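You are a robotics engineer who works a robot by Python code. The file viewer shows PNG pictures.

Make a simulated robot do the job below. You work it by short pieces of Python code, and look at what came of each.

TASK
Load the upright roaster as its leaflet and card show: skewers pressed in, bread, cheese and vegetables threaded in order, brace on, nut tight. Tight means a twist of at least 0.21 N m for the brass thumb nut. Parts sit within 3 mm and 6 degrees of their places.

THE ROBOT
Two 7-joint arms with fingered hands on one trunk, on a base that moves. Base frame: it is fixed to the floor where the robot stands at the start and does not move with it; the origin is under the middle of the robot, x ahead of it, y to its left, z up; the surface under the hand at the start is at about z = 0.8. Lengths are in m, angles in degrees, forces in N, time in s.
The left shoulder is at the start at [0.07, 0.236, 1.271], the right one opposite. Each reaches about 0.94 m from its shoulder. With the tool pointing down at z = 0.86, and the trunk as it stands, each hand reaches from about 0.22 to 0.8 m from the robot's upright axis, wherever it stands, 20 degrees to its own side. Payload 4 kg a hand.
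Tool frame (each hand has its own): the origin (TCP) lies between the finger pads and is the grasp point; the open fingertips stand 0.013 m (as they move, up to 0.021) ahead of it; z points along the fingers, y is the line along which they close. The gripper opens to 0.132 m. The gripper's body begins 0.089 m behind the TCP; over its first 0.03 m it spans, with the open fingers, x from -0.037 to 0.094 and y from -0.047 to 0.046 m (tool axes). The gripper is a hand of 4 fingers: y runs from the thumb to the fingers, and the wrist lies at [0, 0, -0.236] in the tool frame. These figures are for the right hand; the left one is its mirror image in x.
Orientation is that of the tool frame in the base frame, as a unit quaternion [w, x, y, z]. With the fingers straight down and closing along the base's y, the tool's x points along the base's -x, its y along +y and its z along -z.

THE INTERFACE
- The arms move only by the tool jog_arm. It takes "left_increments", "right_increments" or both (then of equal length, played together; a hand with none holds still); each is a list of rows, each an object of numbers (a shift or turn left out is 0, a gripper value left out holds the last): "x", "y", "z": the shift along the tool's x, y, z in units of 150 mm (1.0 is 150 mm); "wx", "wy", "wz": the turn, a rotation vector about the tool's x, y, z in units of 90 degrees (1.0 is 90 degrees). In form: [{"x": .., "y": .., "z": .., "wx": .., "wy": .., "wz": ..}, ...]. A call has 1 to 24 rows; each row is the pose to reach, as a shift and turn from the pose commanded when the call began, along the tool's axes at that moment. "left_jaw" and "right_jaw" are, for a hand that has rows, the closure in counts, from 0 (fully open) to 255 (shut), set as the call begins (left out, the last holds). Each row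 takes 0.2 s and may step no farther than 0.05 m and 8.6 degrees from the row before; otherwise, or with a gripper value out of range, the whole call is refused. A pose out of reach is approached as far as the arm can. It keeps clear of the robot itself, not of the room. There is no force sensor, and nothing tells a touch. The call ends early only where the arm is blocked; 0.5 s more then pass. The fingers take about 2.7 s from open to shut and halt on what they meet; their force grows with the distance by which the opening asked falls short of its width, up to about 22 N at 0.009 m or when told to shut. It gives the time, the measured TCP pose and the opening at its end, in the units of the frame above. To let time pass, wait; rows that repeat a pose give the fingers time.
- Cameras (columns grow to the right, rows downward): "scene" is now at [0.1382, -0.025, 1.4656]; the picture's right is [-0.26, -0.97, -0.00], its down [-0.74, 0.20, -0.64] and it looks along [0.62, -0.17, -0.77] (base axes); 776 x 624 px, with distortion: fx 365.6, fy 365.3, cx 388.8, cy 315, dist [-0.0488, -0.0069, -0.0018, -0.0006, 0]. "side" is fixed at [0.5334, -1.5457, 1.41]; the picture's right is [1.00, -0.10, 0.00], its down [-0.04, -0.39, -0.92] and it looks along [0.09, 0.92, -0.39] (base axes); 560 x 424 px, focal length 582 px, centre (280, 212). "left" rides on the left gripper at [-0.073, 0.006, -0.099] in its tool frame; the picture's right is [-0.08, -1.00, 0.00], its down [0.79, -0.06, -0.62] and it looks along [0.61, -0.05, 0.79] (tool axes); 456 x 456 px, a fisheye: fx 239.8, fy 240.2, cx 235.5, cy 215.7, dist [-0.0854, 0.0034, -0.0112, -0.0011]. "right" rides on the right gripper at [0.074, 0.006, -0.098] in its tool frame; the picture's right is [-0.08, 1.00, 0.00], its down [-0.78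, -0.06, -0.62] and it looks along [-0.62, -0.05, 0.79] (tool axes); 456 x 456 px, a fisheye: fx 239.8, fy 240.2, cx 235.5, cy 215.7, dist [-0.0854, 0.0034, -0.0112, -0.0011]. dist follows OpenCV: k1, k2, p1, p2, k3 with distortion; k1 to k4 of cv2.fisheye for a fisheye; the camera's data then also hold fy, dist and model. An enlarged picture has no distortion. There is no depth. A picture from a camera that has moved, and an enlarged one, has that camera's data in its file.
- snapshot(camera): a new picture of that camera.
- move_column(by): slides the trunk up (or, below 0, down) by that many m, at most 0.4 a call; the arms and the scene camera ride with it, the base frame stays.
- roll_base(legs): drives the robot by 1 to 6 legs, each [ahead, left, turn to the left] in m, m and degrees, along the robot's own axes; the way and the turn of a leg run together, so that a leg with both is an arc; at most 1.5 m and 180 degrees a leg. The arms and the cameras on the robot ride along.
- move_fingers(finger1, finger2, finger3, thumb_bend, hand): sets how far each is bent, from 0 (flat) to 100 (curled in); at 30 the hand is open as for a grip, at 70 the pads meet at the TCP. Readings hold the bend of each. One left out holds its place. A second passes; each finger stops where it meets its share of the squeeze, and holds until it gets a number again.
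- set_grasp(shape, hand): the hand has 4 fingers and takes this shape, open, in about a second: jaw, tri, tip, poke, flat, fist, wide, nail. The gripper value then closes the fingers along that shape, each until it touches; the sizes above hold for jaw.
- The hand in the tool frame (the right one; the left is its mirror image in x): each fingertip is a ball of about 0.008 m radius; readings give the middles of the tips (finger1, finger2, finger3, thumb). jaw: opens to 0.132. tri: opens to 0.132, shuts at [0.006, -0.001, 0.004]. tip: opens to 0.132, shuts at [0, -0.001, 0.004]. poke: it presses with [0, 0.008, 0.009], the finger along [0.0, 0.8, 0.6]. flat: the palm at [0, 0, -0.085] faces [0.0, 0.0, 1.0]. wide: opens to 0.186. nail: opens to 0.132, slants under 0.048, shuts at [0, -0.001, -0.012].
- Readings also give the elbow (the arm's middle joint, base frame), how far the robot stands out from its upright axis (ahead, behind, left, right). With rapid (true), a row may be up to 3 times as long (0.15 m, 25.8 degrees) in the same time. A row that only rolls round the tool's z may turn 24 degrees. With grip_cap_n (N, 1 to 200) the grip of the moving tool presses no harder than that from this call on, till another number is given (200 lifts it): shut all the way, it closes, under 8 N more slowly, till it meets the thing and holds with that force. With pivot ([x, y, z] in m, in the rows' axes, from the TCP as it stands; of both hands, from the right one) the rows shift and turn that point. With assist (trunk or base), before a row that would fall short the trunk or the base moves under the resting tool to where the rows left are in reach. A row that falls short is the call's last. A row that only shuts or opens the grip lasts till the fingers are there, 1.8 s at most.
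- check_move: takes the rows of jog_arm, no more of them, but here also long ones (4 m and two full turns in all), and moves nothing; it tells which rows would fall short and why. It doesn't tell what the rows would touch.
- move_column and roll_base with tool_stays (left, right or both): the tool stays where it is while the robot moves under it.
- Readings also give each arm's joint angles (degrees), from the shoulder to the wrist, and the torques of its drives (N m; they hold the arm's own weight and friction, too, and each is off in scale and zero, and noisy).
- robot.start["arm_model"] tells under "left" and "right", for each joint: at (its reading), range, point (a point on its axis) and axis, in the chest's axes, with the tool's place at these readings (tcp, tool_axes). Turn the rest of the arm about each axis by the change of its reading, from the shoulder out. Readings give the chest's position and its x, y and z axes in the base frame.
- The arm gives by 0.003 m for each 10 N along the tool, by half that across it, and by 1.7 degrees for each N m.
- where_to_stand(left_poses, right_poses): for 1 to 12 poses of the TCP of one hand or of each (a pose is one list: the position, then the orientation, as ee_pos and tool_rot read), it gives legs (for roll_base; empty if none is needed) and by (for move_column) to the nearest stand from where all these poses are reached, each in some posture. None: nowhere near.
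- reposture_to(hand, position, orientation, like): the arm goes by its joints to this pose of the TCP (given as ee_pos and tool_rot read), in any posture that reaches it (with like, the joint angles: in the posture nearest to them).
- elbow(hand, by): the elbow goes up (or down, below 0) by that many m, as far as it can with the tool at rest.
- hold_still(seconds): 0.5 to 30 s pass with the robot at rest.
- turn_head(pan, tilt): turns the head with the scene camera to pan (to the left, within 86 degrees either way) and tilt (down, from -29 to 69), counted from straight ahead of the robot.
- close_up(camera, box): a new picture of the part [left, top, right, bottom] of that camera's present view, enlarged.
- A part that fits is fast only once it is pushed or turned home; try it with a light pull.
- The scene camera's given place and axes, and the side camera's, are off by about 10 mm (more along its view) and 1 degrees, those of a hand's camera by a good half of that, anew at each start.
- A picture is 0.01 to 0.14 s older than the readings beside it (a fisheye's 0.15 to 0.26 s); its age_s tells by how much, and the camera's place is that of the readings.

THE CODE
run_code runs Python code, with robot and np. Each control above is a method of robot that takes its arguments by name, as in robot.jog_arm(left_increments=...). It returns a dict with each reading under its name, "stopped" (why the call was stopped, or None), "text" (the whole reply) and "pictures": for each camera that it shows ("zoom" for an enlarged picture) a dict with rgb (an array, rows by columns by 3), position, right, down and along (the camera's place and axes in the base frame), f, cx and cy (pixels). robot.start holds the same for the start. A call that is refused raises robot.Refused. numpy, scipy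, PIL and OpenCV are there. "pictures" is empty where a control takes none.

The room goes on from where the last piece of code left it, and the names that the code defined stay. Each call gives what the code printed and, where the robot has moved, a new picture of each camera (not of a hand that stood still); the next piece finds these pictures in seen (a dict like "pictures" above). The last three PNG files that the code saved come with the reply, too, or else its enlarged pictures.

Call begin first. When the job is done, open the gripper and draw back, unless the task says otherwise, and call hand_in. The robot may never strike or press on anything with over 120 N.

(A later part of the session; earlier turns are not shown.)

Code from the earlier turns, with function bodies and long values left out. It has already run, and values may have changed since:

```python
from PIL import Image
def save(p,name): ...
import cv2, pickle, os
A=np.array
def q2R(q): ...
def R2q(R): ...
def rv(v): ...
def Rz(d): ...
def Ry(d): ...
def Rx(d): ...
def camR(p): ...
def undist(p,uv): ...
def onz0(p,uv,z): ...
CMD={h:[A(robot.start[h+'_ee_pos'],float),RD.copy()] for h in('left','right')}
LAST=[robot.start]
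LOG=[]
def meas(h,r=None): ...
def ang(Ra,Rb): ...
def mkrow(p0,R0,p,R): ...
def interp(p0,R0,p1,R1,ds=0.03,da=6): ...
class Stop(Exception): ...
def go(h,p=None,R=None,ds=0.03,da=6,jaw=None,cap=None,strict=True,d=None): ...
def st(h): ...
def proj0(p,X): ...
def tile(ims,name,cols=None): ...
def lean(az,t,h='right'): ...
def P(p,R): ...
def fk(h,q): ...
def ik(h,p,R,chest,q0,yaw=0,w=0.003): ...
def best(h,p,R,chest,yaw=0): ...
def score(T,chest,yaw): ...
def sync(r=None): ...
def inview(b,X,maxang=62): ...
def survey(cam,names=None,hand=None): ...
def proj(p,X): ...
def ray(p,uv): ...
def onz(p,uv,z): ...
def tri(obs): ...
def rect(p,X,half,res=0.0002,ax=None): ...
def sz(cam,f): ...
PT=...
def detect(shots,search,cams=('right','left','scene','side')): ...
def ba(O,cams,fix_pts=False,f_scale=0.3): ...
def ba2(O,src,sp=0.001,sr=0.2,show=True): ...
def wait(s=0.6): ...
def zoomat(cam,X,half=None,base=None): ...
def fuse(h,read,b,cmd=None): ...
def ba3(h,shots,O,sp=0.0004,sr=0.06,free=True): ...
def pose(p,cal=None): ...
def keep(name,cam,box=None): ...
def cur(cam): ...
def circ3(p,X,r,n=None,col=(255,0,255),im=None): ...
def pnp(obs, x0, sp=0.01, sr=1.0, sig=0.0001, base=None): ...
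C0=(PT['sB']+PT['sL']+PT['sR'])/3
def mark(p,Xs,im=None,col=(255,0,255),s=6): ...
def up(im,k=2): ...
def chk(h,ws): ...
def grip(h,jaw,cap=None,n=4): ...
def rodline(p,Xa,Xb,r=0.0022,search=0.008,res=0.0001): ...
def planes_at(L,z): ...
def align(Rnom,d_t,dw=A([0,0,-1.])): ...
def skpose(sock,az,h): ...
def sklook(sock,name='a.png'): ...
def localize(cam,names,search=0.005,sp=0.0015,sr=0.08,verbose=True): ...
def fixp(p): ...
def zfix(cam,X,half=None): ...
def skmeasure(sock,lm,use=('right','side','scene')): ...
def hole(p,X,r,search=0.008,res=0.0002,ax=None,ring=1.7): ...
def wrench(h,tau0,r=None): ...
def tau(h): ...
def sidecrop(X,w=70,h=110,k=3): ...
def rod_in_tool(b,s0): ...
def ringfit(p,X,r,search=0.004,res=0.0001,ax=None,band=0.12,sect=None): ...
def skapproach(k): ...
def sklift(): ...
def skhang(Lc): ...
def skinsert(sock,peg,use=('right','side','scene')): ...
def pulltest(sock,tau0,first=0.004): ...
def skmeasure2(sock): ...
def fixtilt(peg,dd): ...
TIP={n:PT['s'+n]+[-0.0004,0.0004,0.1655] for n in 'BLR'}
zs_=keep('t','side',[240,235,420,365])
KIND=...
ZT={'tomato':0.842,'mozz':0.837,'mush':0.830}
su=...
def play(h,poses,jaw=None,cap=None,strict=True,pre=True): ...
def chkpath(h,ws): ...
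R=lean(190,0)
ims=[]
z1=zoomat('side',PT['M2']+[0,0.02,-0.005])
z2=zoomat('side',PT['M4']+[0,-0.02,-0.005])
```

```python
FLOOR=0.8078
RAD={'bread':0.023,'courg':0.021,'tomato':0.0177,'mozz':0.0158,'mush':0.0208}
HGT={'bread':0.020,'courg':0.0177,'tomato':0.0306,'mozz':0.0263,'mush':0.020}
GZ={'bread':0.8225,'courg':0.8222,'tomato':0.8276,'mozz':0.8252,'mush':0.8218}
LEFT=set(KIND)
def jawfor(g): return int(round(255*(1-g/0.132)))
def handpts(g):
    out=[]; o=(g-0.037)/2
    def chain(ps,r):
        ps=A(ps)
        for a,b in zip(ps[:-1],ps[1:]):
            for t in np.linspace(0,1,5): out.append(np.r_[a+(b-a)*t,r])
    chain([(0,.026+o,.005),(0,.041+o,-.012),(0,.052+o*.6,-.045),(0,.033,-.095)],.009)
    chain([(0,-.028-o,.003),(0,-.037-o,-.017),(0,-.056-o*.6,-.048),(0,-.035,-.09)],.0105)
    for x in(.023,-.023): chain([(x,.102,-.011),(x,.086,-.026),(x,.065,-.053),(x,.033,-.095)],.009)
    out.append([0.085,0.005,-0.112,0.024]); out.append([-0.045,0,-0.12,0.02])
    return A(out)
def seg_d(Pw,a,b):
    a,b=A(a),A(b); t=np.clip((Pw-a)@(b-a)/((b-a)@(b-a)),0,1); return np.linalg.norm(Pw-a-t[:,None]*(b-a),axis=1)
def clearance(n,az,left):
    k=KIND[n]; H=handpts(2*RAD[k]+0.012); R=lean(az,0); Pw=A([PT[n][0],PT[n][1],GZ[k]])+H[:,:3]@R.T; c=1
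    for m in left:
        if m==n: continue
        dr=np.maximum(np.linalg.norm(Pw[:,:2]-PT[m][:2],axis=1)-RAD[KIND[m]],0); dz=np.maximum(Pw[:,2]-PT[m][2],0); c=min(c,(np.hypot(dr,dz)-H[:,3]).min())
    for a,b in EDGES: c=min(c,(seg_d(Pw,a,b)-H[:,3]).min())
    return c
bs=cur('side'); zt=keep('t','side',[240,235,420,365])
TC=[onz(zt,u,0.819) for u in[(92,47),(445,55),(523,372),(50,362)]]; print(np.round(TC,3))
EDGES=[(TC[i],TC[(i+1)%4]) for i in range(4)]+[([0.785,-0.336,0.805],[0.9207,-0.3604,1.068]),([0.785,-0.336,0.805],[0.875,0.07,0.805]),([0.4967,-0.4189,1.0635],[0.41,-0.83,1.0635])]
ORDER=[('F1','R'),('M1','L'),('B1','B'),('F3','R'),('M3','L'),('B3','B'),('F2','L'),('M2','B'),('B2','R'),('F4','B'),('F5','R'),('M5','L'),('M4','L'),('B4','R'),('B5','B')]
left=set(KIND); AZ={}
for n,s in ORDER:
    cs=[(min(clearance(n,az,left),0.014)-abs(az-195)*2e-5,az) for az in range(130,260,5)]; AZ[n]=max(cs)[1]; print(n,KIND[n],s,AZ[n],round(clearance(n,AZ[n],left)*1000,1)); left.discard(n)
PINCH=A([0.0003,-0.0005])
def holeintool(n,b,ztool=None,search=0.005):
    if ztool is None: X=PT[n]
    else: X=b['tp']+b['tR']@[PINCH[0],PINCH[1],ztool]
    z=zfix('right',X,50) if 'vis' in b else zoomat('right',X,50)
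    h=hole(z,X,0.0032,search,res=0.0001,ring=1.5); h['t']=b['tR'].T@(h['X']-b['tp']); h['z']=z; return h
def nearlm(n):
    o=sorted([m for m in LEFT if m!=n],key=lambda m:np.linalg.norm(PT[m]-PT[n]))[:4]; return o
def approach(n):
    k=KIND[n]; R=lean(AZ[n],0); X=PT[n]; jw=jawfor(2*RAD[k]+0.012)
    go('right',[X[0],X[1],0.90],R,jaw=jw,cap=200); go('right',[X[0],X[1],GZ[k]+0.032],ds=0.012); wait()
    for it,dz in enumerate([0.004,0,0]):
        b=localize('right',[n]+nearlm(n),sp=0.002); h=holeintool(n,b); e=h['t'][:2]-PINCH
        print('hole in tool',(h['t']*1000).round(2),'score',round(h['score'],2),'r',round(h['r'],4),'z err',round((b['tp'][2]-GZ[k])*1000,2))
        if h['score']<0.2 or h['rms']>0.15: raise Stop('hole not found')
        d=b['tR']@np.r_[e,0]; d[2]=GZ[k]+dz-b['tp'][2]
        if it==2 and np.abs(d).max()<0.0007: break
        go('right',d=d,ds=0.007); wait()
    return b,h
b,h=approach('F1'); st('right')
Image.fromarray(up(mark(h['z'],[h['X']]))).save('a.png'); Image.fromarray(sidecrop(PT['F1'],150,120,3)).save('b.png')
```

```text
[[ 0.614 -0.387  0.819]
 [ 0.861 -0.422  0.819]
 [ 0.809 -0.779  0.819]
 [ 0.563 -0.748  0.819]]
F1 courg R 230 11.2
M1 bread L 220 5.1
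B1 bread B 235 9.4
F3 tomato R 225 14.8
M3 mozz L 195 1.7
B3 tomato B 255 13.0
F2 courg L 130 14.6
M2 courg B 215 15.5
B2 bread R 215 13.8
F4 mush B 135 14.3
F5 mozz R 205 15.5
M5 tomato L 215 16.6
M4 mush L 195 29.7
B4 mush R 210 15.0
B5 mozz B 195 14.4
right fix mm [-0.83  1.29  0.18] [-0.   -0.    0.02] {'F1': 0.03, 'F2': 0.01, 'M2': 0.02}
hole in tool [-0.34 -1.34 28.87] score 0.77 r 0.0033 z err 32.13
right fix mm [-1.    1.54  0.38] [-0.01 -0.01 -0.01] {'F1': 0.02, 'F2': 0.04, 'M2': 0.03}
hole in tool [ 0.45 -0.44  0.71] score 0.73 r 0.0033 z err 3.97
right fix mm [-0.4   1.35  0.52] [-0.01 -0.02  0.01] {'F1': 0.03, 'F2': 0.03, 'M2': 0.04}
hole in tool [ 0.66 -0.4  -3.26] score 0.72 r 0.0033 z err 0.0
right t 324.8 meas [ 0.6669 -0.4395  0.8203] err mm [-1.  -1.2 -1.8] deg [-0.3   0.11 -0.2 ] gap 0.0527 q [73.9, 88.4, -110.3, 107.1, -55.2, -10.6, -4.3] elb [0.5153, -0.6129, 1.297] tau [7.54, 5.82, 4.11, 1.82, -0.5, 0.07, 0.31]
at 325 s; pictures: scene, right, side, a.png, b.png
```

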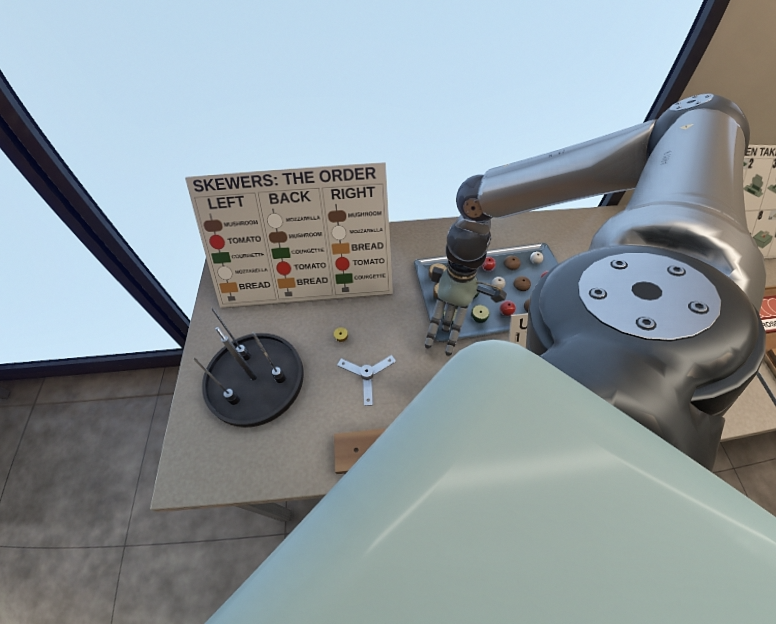

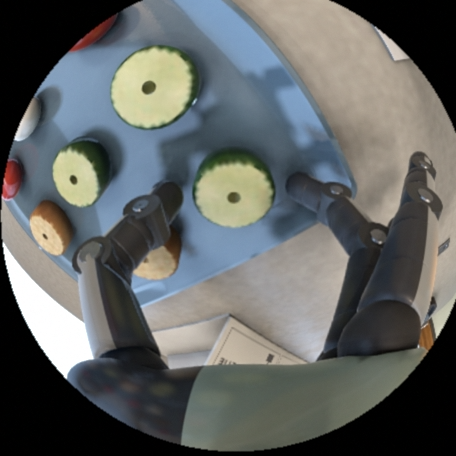

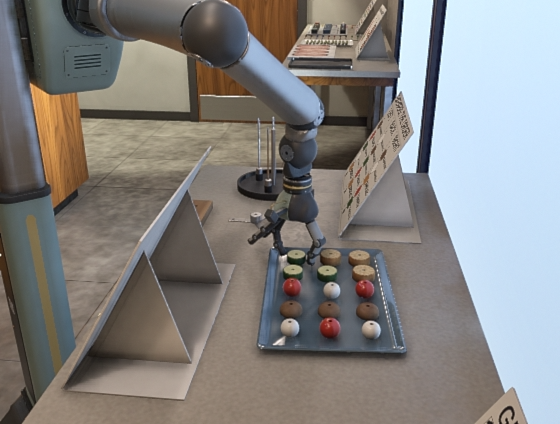

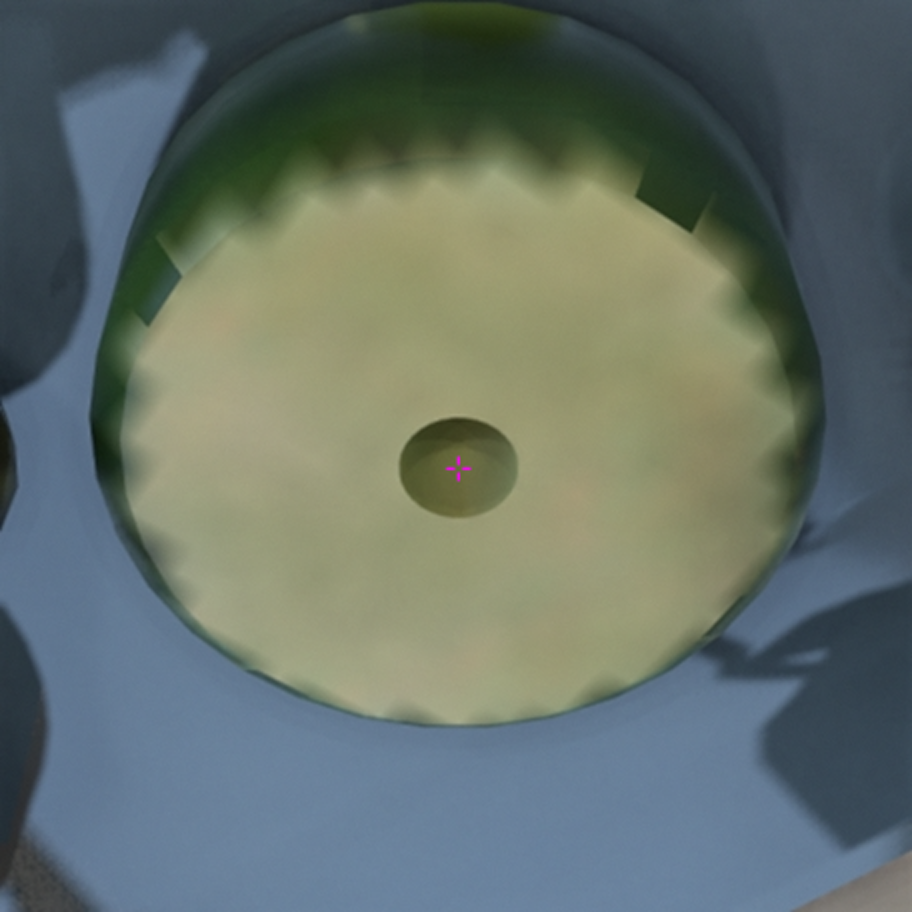

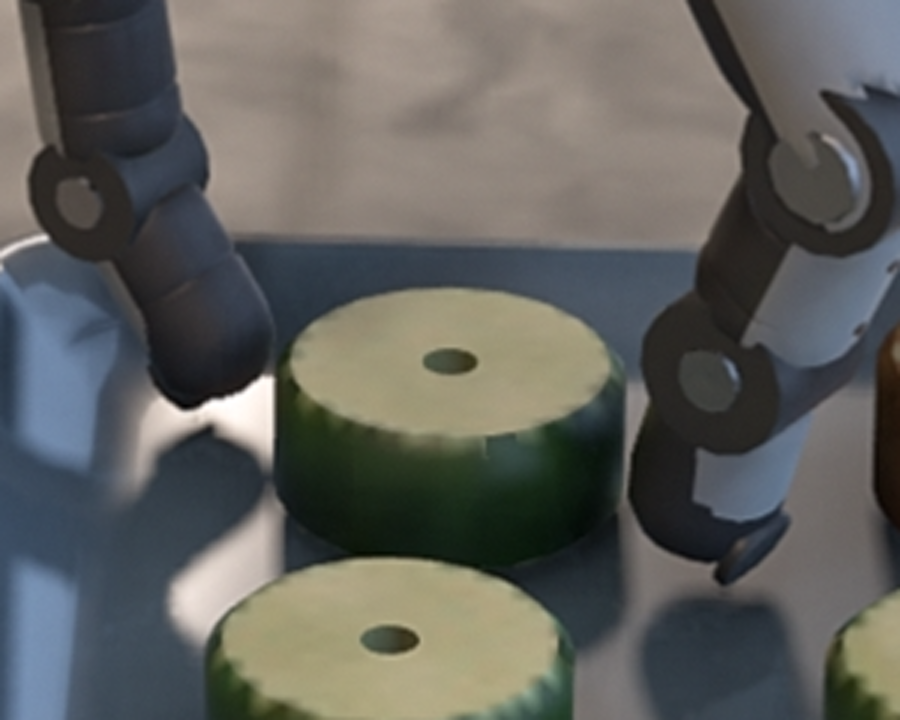

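```python
HELD={}
def take(n,h0,cap=5):
    k=KIND[n]; r=grip('right',jawfor(2*RAD[k]-0.012),cap=cap,n=8); r=wait(0.6); print('gap',r['right_finger_gap'])
    b=cur('right'); h1=holeintool(n,b,h0['t'][2]); print('closed',(h1['t']*1000).round(2))
    go('right',d=[0,0,0.016],ds=0.004); go('right',d=[0,0,0.07],ds=0.015); r=wait(); LEFT.discard(n)
    b=cur('right'); h=holeintool(n,b,h0['t'][2]); print('lifted',(h['t']*1000).round(2),round(h['score'],2),round(h['r'],5),'gap',r['right_finger_gap'],r['right_fingertips'])
    HELD.update(n=n,k=k,top=h['t'].copy(),up=b['tR'].T@[0,0,1.]); return b,h
b,h=take('F1',h)
cur('side'); zs2=zoomat('side',h['X']); hs=hole(zs2,h['X'],0.0032,0.004); print(hs['score'],tri([(h['z'],h['uv']),(zs2,hs['uv'])]),h['X'])
Image.fromarray(up(mark(h['z'],[h['X']]))).save('a.png'); Image.fromarray(sidecrop(h['X'],150,120,3)).save('b.png')
```

```text
gap 0.0373 tips [[0.0238, 0.0824, 0.0012], [-0.0003, 0.0253, 0.0054], [-0.0232, 0.083, 0.0005], [0.0001, -0.0278, 0.0042]] [22.0, 59.0, 22.0, 59.0]
gap 0.0373
closed [ 0.58 -0.46 -3.26]
lifted [ 0.55 -0.45 -3.26] 1.29 0.00336 gap 0.0373 [[0.0238, 0.0824, 0.0012], [-0.0003, 0.0253, 0.0054], [-0.0232, 0.083, 0.0005], [0.0001, -0.0278, 0.0042]]
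1.121335 (array([ 0.6667, -0.4406,  0.9129]), array([0.25, 0.25])) [ 0.6677 -0.4399  0.9115]
at 331 s; pictures: scene, right, side, a.png, b.png
```

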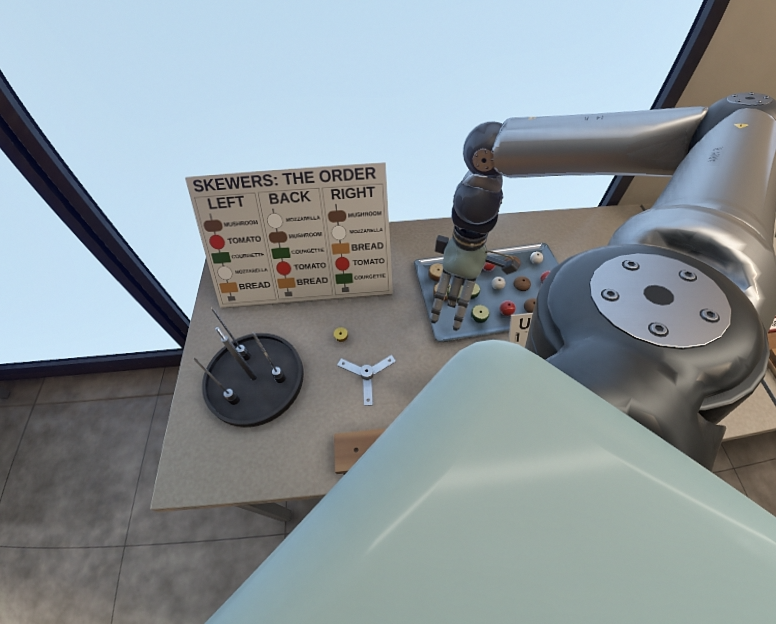

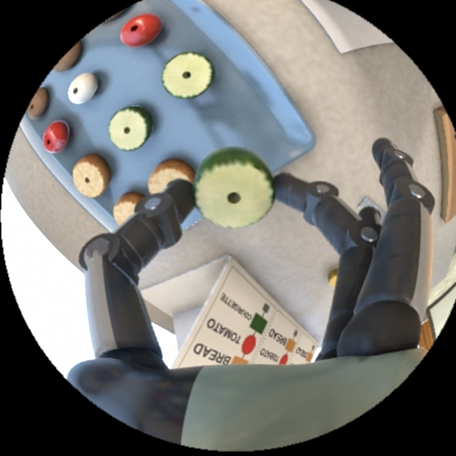

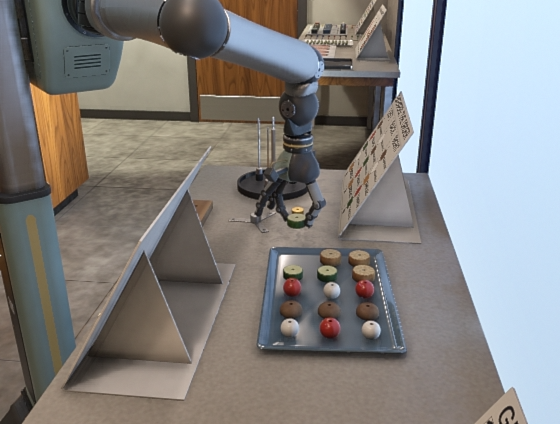

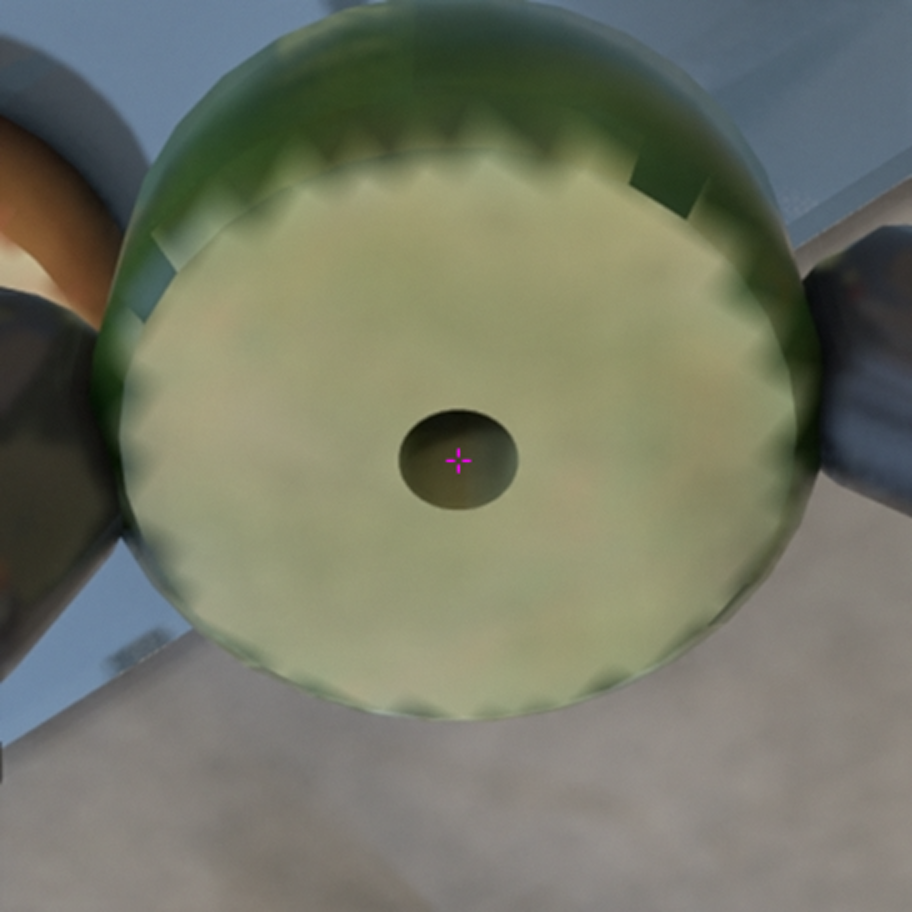

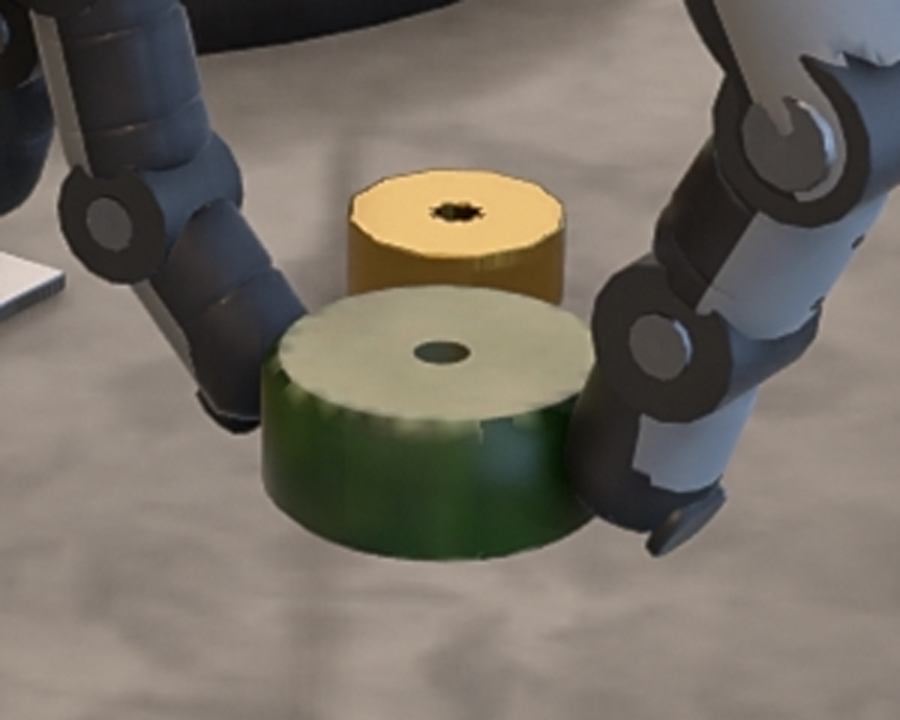

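```python
AZS={'R':245,'L':165,'B':160}
def carry(s):
    R=lean(AZS[s],0); t=TIP[s]; Rm=lean(200,0)
    p=CMD['right'][0]
    if p[1]<-0.5: go('right',[0.70,-0.46,0.92],ds=0.025)
    go('right',[0.67,-0.27,0.94],Rm,ds=0.025,da=5); go('right',[0.66,-0.17,1.04],R,ds=0.025,da=5)
    top=HELD['top']; bot=top+[0,0,HGT[HELD['k']]]; p=t-R@bot
    go('right',[p[0],p[1],1.04],ds=0.025); go('right',p+[0,0,0.006],ds=0.008); wait()
def hover(s,show=True):
    t=TIP[s]; b=localize('right',['nut','hub'],sp=0.0015,sr=0.07); h=holeintool(None,b,HELD['top'][2]); k=HELD['k']
    bot=h['X']+b['tR']@[0,0,HGT[k]]; print('hole in tool',(h['t']*1000).round(2),'bottom - tip mm',((bot-t)*1000).round(2))
    if show:
        localize('scene',['nut','hub']); cur('side'); z1=zfix('scene',t); z2=zoomat('side',t)
        def ov(z,w,hh,kk):
            im=np.ascontiguousarray(z['rgb']).astype('uint8'); zz=dict(z,rgb=up(z,kk),f=z['f']*kk,cx=z['cx']*kk,cy=z['cy']*kk); im=None
            if k in('bread','courg'): im=circ3(zz,bot+[0,0,0.002],RAD[k],[0,0,1],im=im)
            else: im=circ3(zz,bot+[0,0,HGT[k]/2 if k!='mush' else 0.0067],RAD[k],None if k!='mush' else [0,0,1],im=im)
            im=mark(zz,[h['X'],t,t-[0,0,0.02]],im=im,col=(0,255,255)); u=proj(zz,t+[0,0,0.012])[0].astype(int); return im[max(0,u[1]-hh):u[1]+hh,max(0,u[0]-w):u[0]+w]
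        tile([ov(z1,280,280,2),ov(z2,280,280,4)],'a.png')
    return bot-t,b,h
carry('R'); e,b,h=hover('R'); st('right')
```

```text
right fix mm [-0.53 -0.66  0.02] [-0.01  0.01 -0.  ] {'nut': 0.0}
hole in tool [ 0.47 -0.42 -3.26] bottom - tip mm [-0.67 -0.96  5.36]
scene fix mm [ 0.16  0.4  -0.33] [ 0.01  0.   -0.02] {'nut': 0.02, 'hub': 0.02}
right t 339.4 meas [ 0.637 -0.038  1.015] err mm [ 0.2 -0.9 -1.5] deg [-0.22  0.13 -0.16] gap 0.0371 q [110.1, 30.7, -115.4, 109.0, -70.6, 11.4, 41.6] elb [0.6463, -0.3126, 1.4119] tau [18.73, -0.37, 5.06, -0.5, -0.4, 0.06, 0.32]
at 339 s; pictures: scene, right, side, a.png
```

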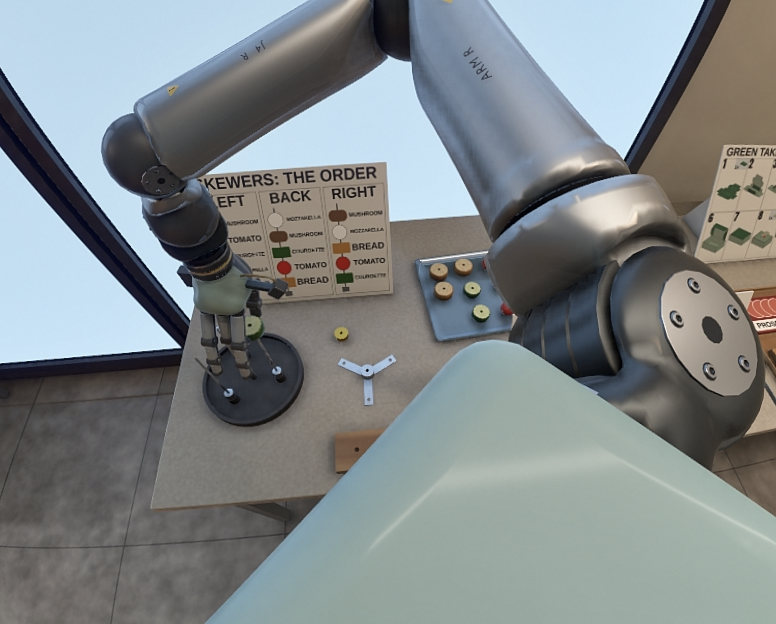

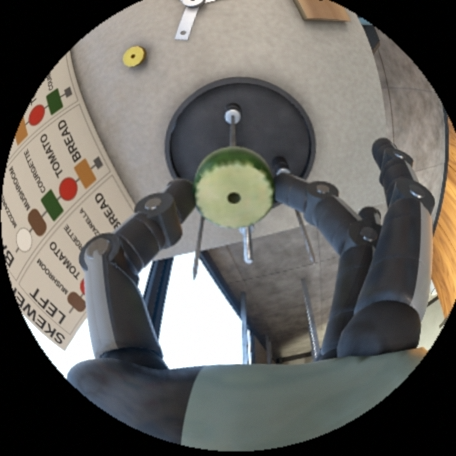

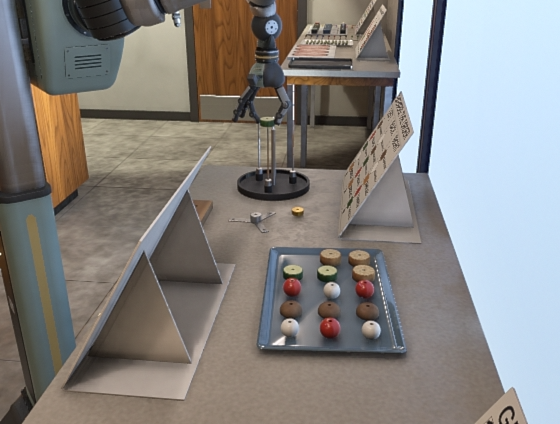

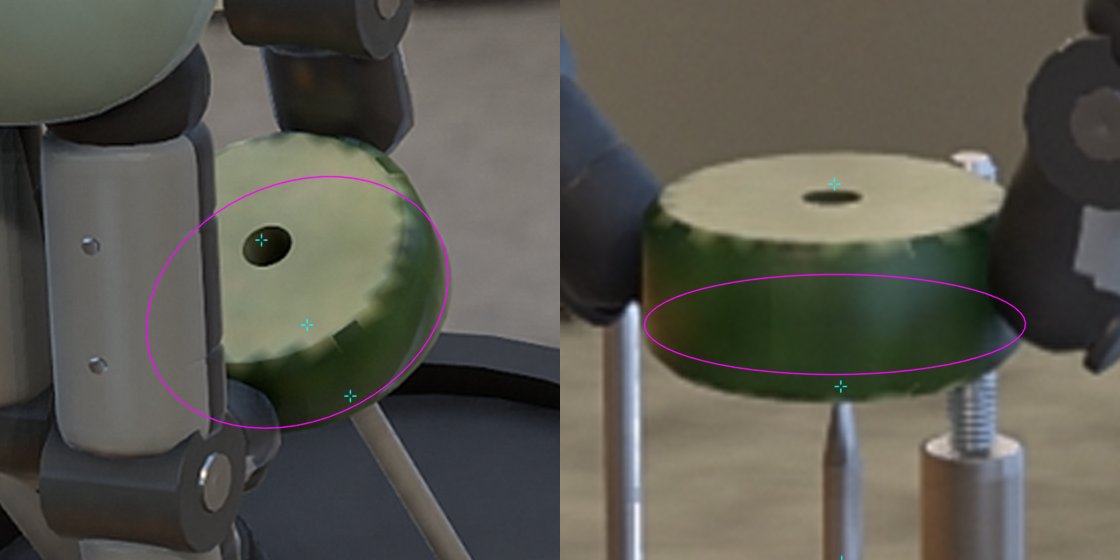

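```python
def hover(s,show=True):
    t=TIP[s]; b=localize('right',['nut','hub'],sp=0.0015,sr=0.07,verbose=False); h=holeintool(None,b,HELD['top'][2]); k=HELD['k']
    if h['score']<0.2: raise Stop('hole lost')
    localize('scene',['nut','hub'],verbose=False); cur('side'); z1=zfix('scene',t); z2=zoomat('side',t)
    obs=[(h['z'],h['uv'])]; used=['hand']
    for nm,z,sr_ in(('scene',z1,0.004),('side',z2,0.009)):
        try: g=hole(z,h['X'],0.0032,sr_,ring=1.5)
        except Exception: continue
        if g['score']>0.2 and g['rms']<0.2 and 0.0026<g['r']<0.0039: obs.append((z,g['uv'])); used.append(nm)
    M=np.diag([0,0,0.05]); v=M@h['X']; rs=[ray(p,uv) for p,uv in obs]
    for (o,d),nm in zip(rs,used): Q=(np.eye(3)-np.outer(d,d))*(0.4 if nm=='hand' else 1); M=M+Q; v=v+Q@o
    X=np.linalg.solve(M,v); res=A([np.linalg.norm(np.cross(X-o,d))*1000 for o,d in rs]).round(2)
    bot=X-b['tR']@HELD['up']*HGT[k]
    print('in tool',(h['t']*1000).round(2),used,res,'X-hand',((X-h['X'])*1000).round(2),'bottom - tip',((bot-t)*1000).round(2))
    if show:
        def ov(z,w,hh,kk):
            zz=dict(z,rgb=up(z,kk),f=z['f']*kk,cx=z['cx']*kk,cy=z['cy']*kk); im=None
            if k in('bread','courg'): im=circ3(zz,bot+[0,0,0.001],RAD[k]-0.0005,[0,0,1],im=im)
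            else: im=circ3(zz,bot+[0,0,HGT[k]/2 if k!='mush' else 0.0067],RAD[k],None if k!='mush' else [0,0,1],im=im)
            im=mark(zz,[X,t,t-[0,0,0.02]],im=im,col=(0,255,255)); u=proj(zz,t+[0,0,0.012])[0].astype(int); return im[max(0,u[1]-hh):u[1]+hh,max(0,u[0]-w):u[0]+w]
        tile([ov(z1,228,228,2),ov(z2,228,228,3),mark(h['z'],[h['X']])],'a.png')
    HELD['res']=res
    return bot-t,b,h
e,b,h=hover('R',False)
go('right',d=[-e[0],-e[1],0.003-e[2]],ds=0.003); wait(); e,b,h=hover('R')
```

```text
in tool [ 0.47 -0.42 -3.26] ['hand', 'scene', 'side'] [0.86 0.22 0.2 ] X-hand [-0.17 -0.1  -1.28] bottom - tip [-0.84 -0.98  4.08]
in tool [ 0.47 -0.42 -3.26] ['hand', 'scene', 'side'] [0.83 0.2  0.19] X-hand [-0.41 -0.26 -0.8 ] bottom - tip [-0.08  0.02  3.26]
at 340 s; pictures: scene, side, a.png
```

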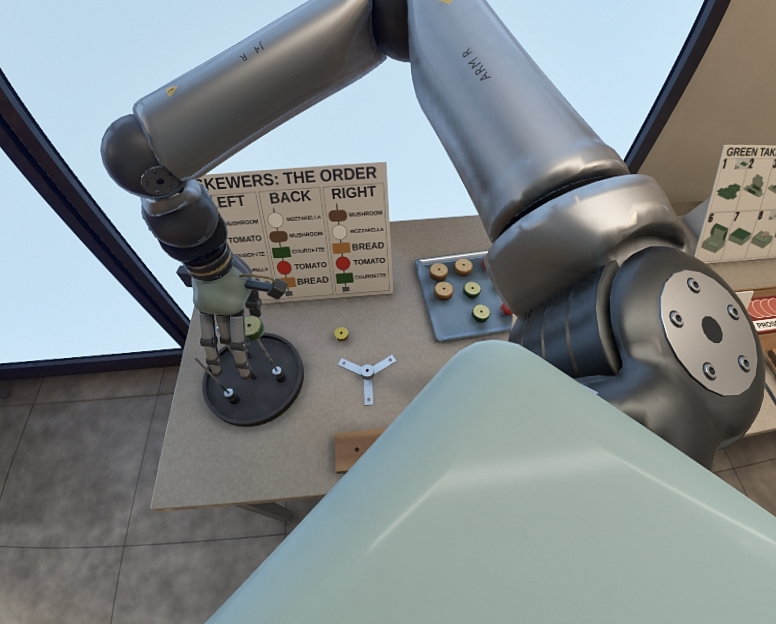

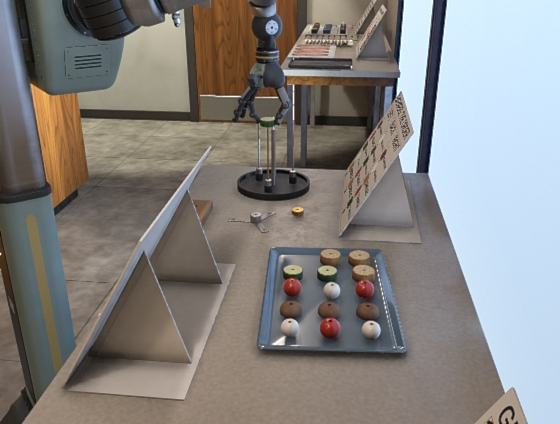

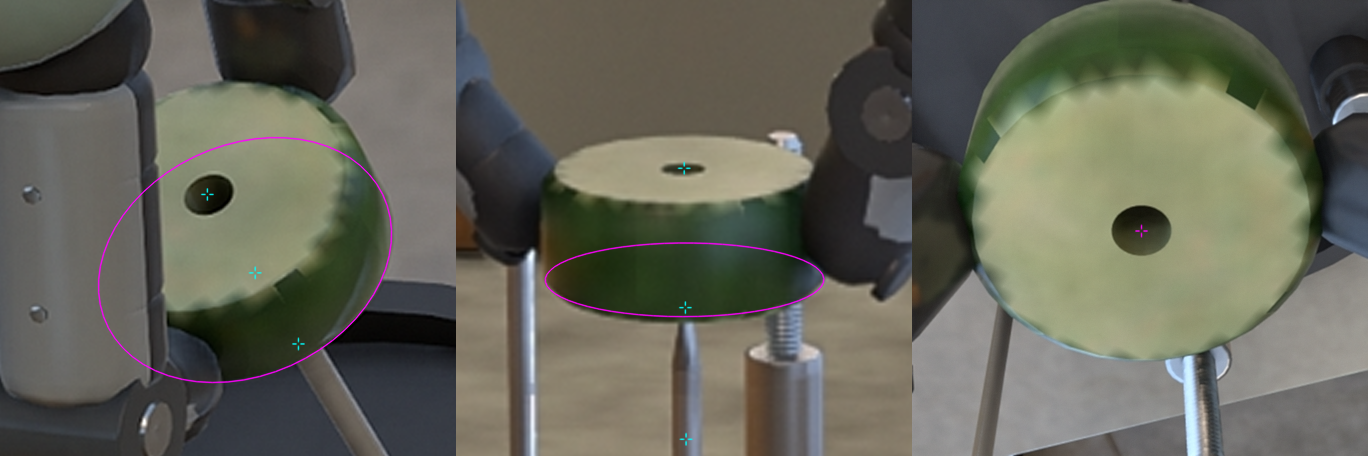

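```python
STACK={s:PT['s'+s][2]+0.0165 for s in 'RLB'}
def slide(s,e,h0):
    k=HELD['k']; z0=CMD['right'][0][2]-e[2]   # command height at which the bottom is level with the tip
    t=TIP[s]; tcp_off=HELD['top'][2]+HGT[k]
    zend=max(STACK[s]+0.0015,0.926-tcp_off); depth=t[2]-zend; tau0=tau('right'); ims=[]
    for dz in [0.005,0.011,HGT[k]+0.008,depth]:
        dz=min(dz,depth); p=CMD['right'][0].copy(); p[2]=z0-dz; go('right',p,ds=0.002 if dz<0.012 else 0.004); r=wait(); F,M=wrench('right',tau0)
        b=cur('right'); z=zoomat('right',b['tp']+b['tR']@HELD['top'],50); ims.append(mark(z,[b['tp']+b['tR']@h0['t']]))
        msg=''
        if dz<0.012:
            h=hole(z,b['tp']+b['tR']@HELD['top'],0.0032,0.006,res=0.0001,ring=1.5); sh=(b['tR'].T@(h['X']-b['tp'])-h0['t'])*1000; msg=sh.round(2)
        print(round(dz,4),F.round(1),msg,r['right_finger_gap'])
        if F[2]>4 or (dz<0.012 and np.abs(sh).max()>1.6): tile(ims,'b.png'); raise Stop('resistance')
    tile(ims,'b.png'); return zend
zend=slide('R',e,h); print(zend-STACK['R'])
```

```text
0.005 [0.2 0.4 0.1] [-0.05  0.03 -0.  ] 0.0371
0.011 [ 0.6 -0.3  0.7] [-0.05  0.03 -0.  ] 0.0371
0.0257 [ 1.2  0.8 -1.4]  0.0371
0.0845 [ 1.6  2.  -1.2]  0.0371
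0.06448243477033566
at 350 s; pictures: scene, right, side, b.png
```

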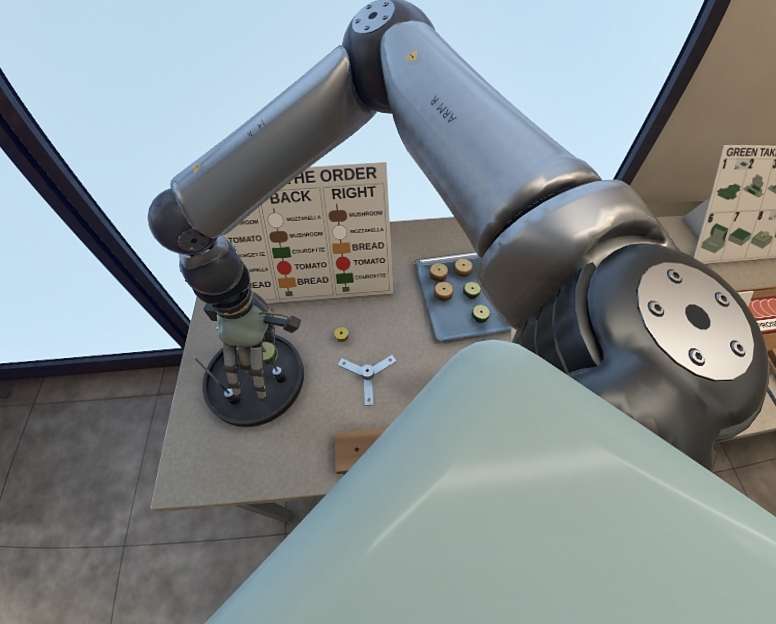

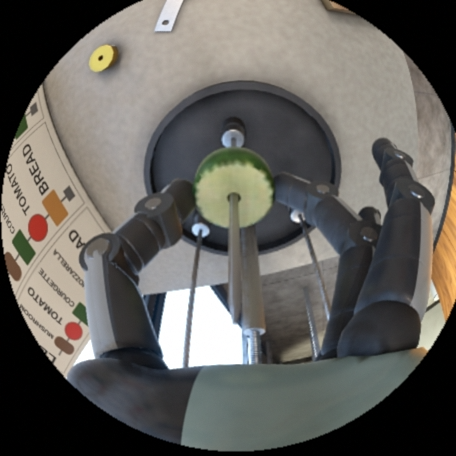

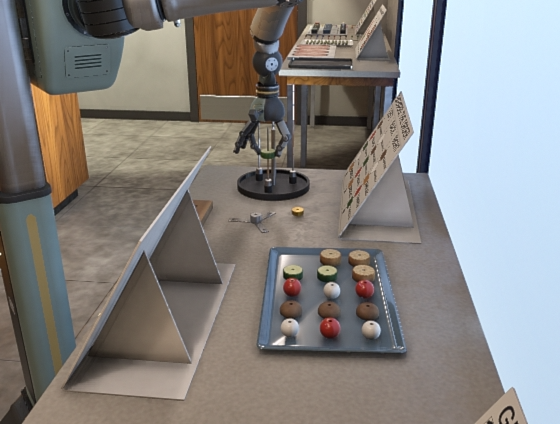

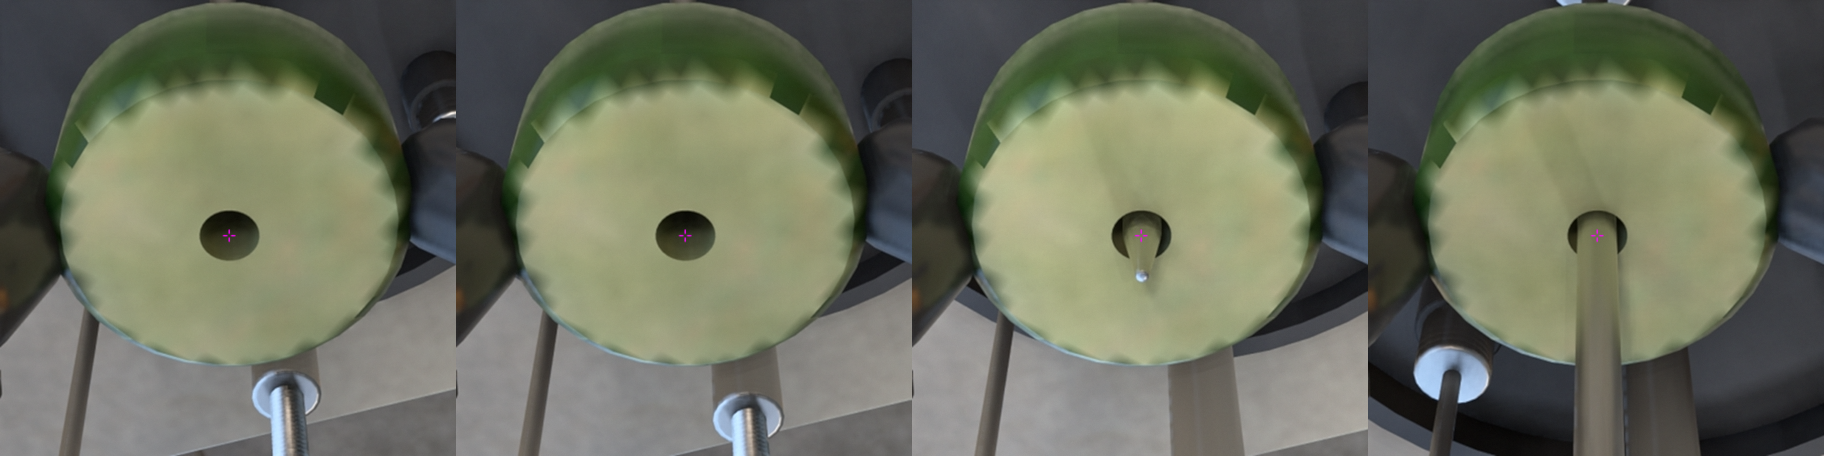

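```python
def letgo(s):
    k=HELD['k']; grip('right',jawfor(2*RAD[k]+0.010),n=4); wait(0.6)
    p=CMD['right'][0]; go('right',[p[0],p[1],1.04],ds=0.012); STACK[s]+=HGT[k]
def back():
    go('right',[0.66,-0.17,1.04],ds=0.03); go('right',[0.67,-0.28,0.94],lean(205,0),ds=0.03,da=7); wait()
def look():
    localize('scene',['nut','hub'],verbose=False); cur('side'); z1=zfix('scene',C0+[0,0,0.075],75); z2=zoomat('side',C0+[0,0,0.075])
    Xs=[A([TIP[s][0],TIP[s][1],STACK[s]]) for s in 'RLB']
    tile([mark(z1,Xs,col=(0,255,255)),cv2.resize(mark(z2,Xs,col=(0,255,255)),None,fx=1.48,fy=1.48,interpolation=cv2.INTER_CUBIC)],'c.png')
letgo('R'); back(); look()
```

```text
gap 0.0506 tips [[0.0239, 0.1033, -0.0123], [-0.0003, 0.0338, 0.0053], [-0.023, 0.0998, -0.0096], [0.0004, -0.0349, 0.0044]] [0.0, 54.0, 2.0, 54.0]
at 360 s; pictures: scene, right, side, c.png
```

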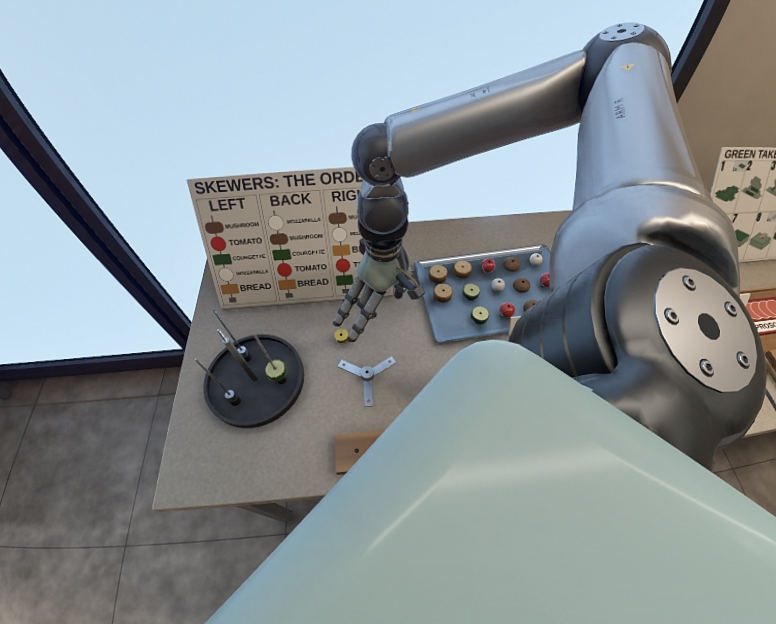

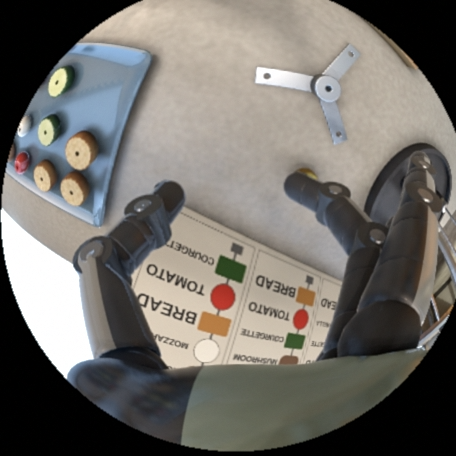

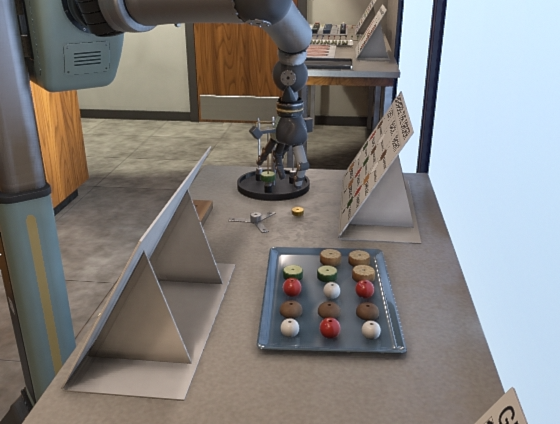

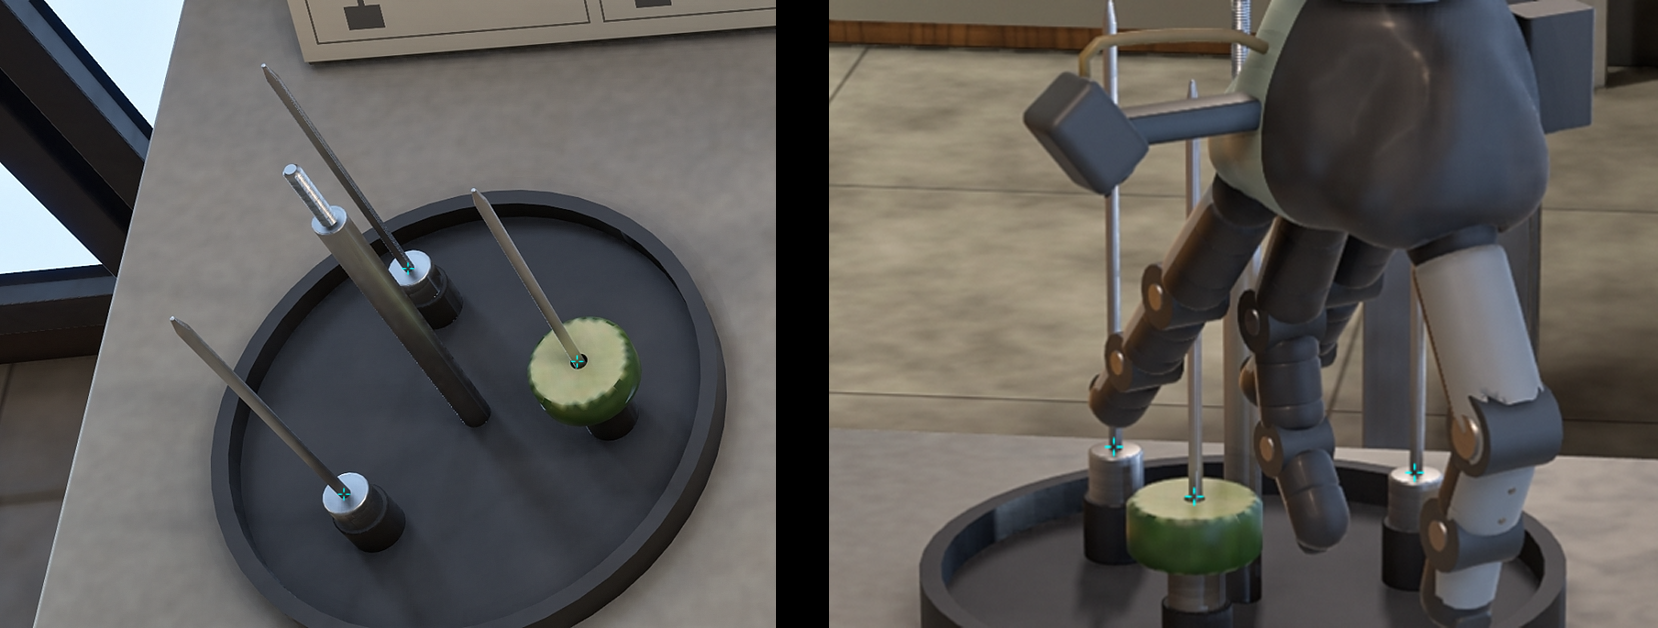

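```python
localize('scene',['nut','hub','M1','B1','F2']); z1=zfix('scene',[0.73,-0.42,0.815],65); b=localize('right',['hub','M1','F2','B1'])
z3=zfix('right',[0.62,-0.41,0.815],38); cur('side'); z2=zoomat('side',[0.65,-0.42,0.815])
ims=[]
for zz in(0.815,0.822):
    for v in(z1,z2,z3): ims.append(rect(v,[0.635,-0.41,zz],0.04,0.0002)[0])
tile(ims,'a.png',3)
```

```text
scene fix mm [ 0.08 -0.12 -1.1 ] [ 0.04 -0.02  0.01] {'nut': 0.05, 'hub': 0.02, 'M1': 0.04, 'B1': 0.06, 'F2': 0.07}
right fix mm [-0.33 -0.22 -0.57] [-0.05 -0.07  0.08] {'hub': 0.06, 'M1': 0.04, 'F2': 0.09, 'B1': 0.07}
at 360 s; pictures: a.png
```

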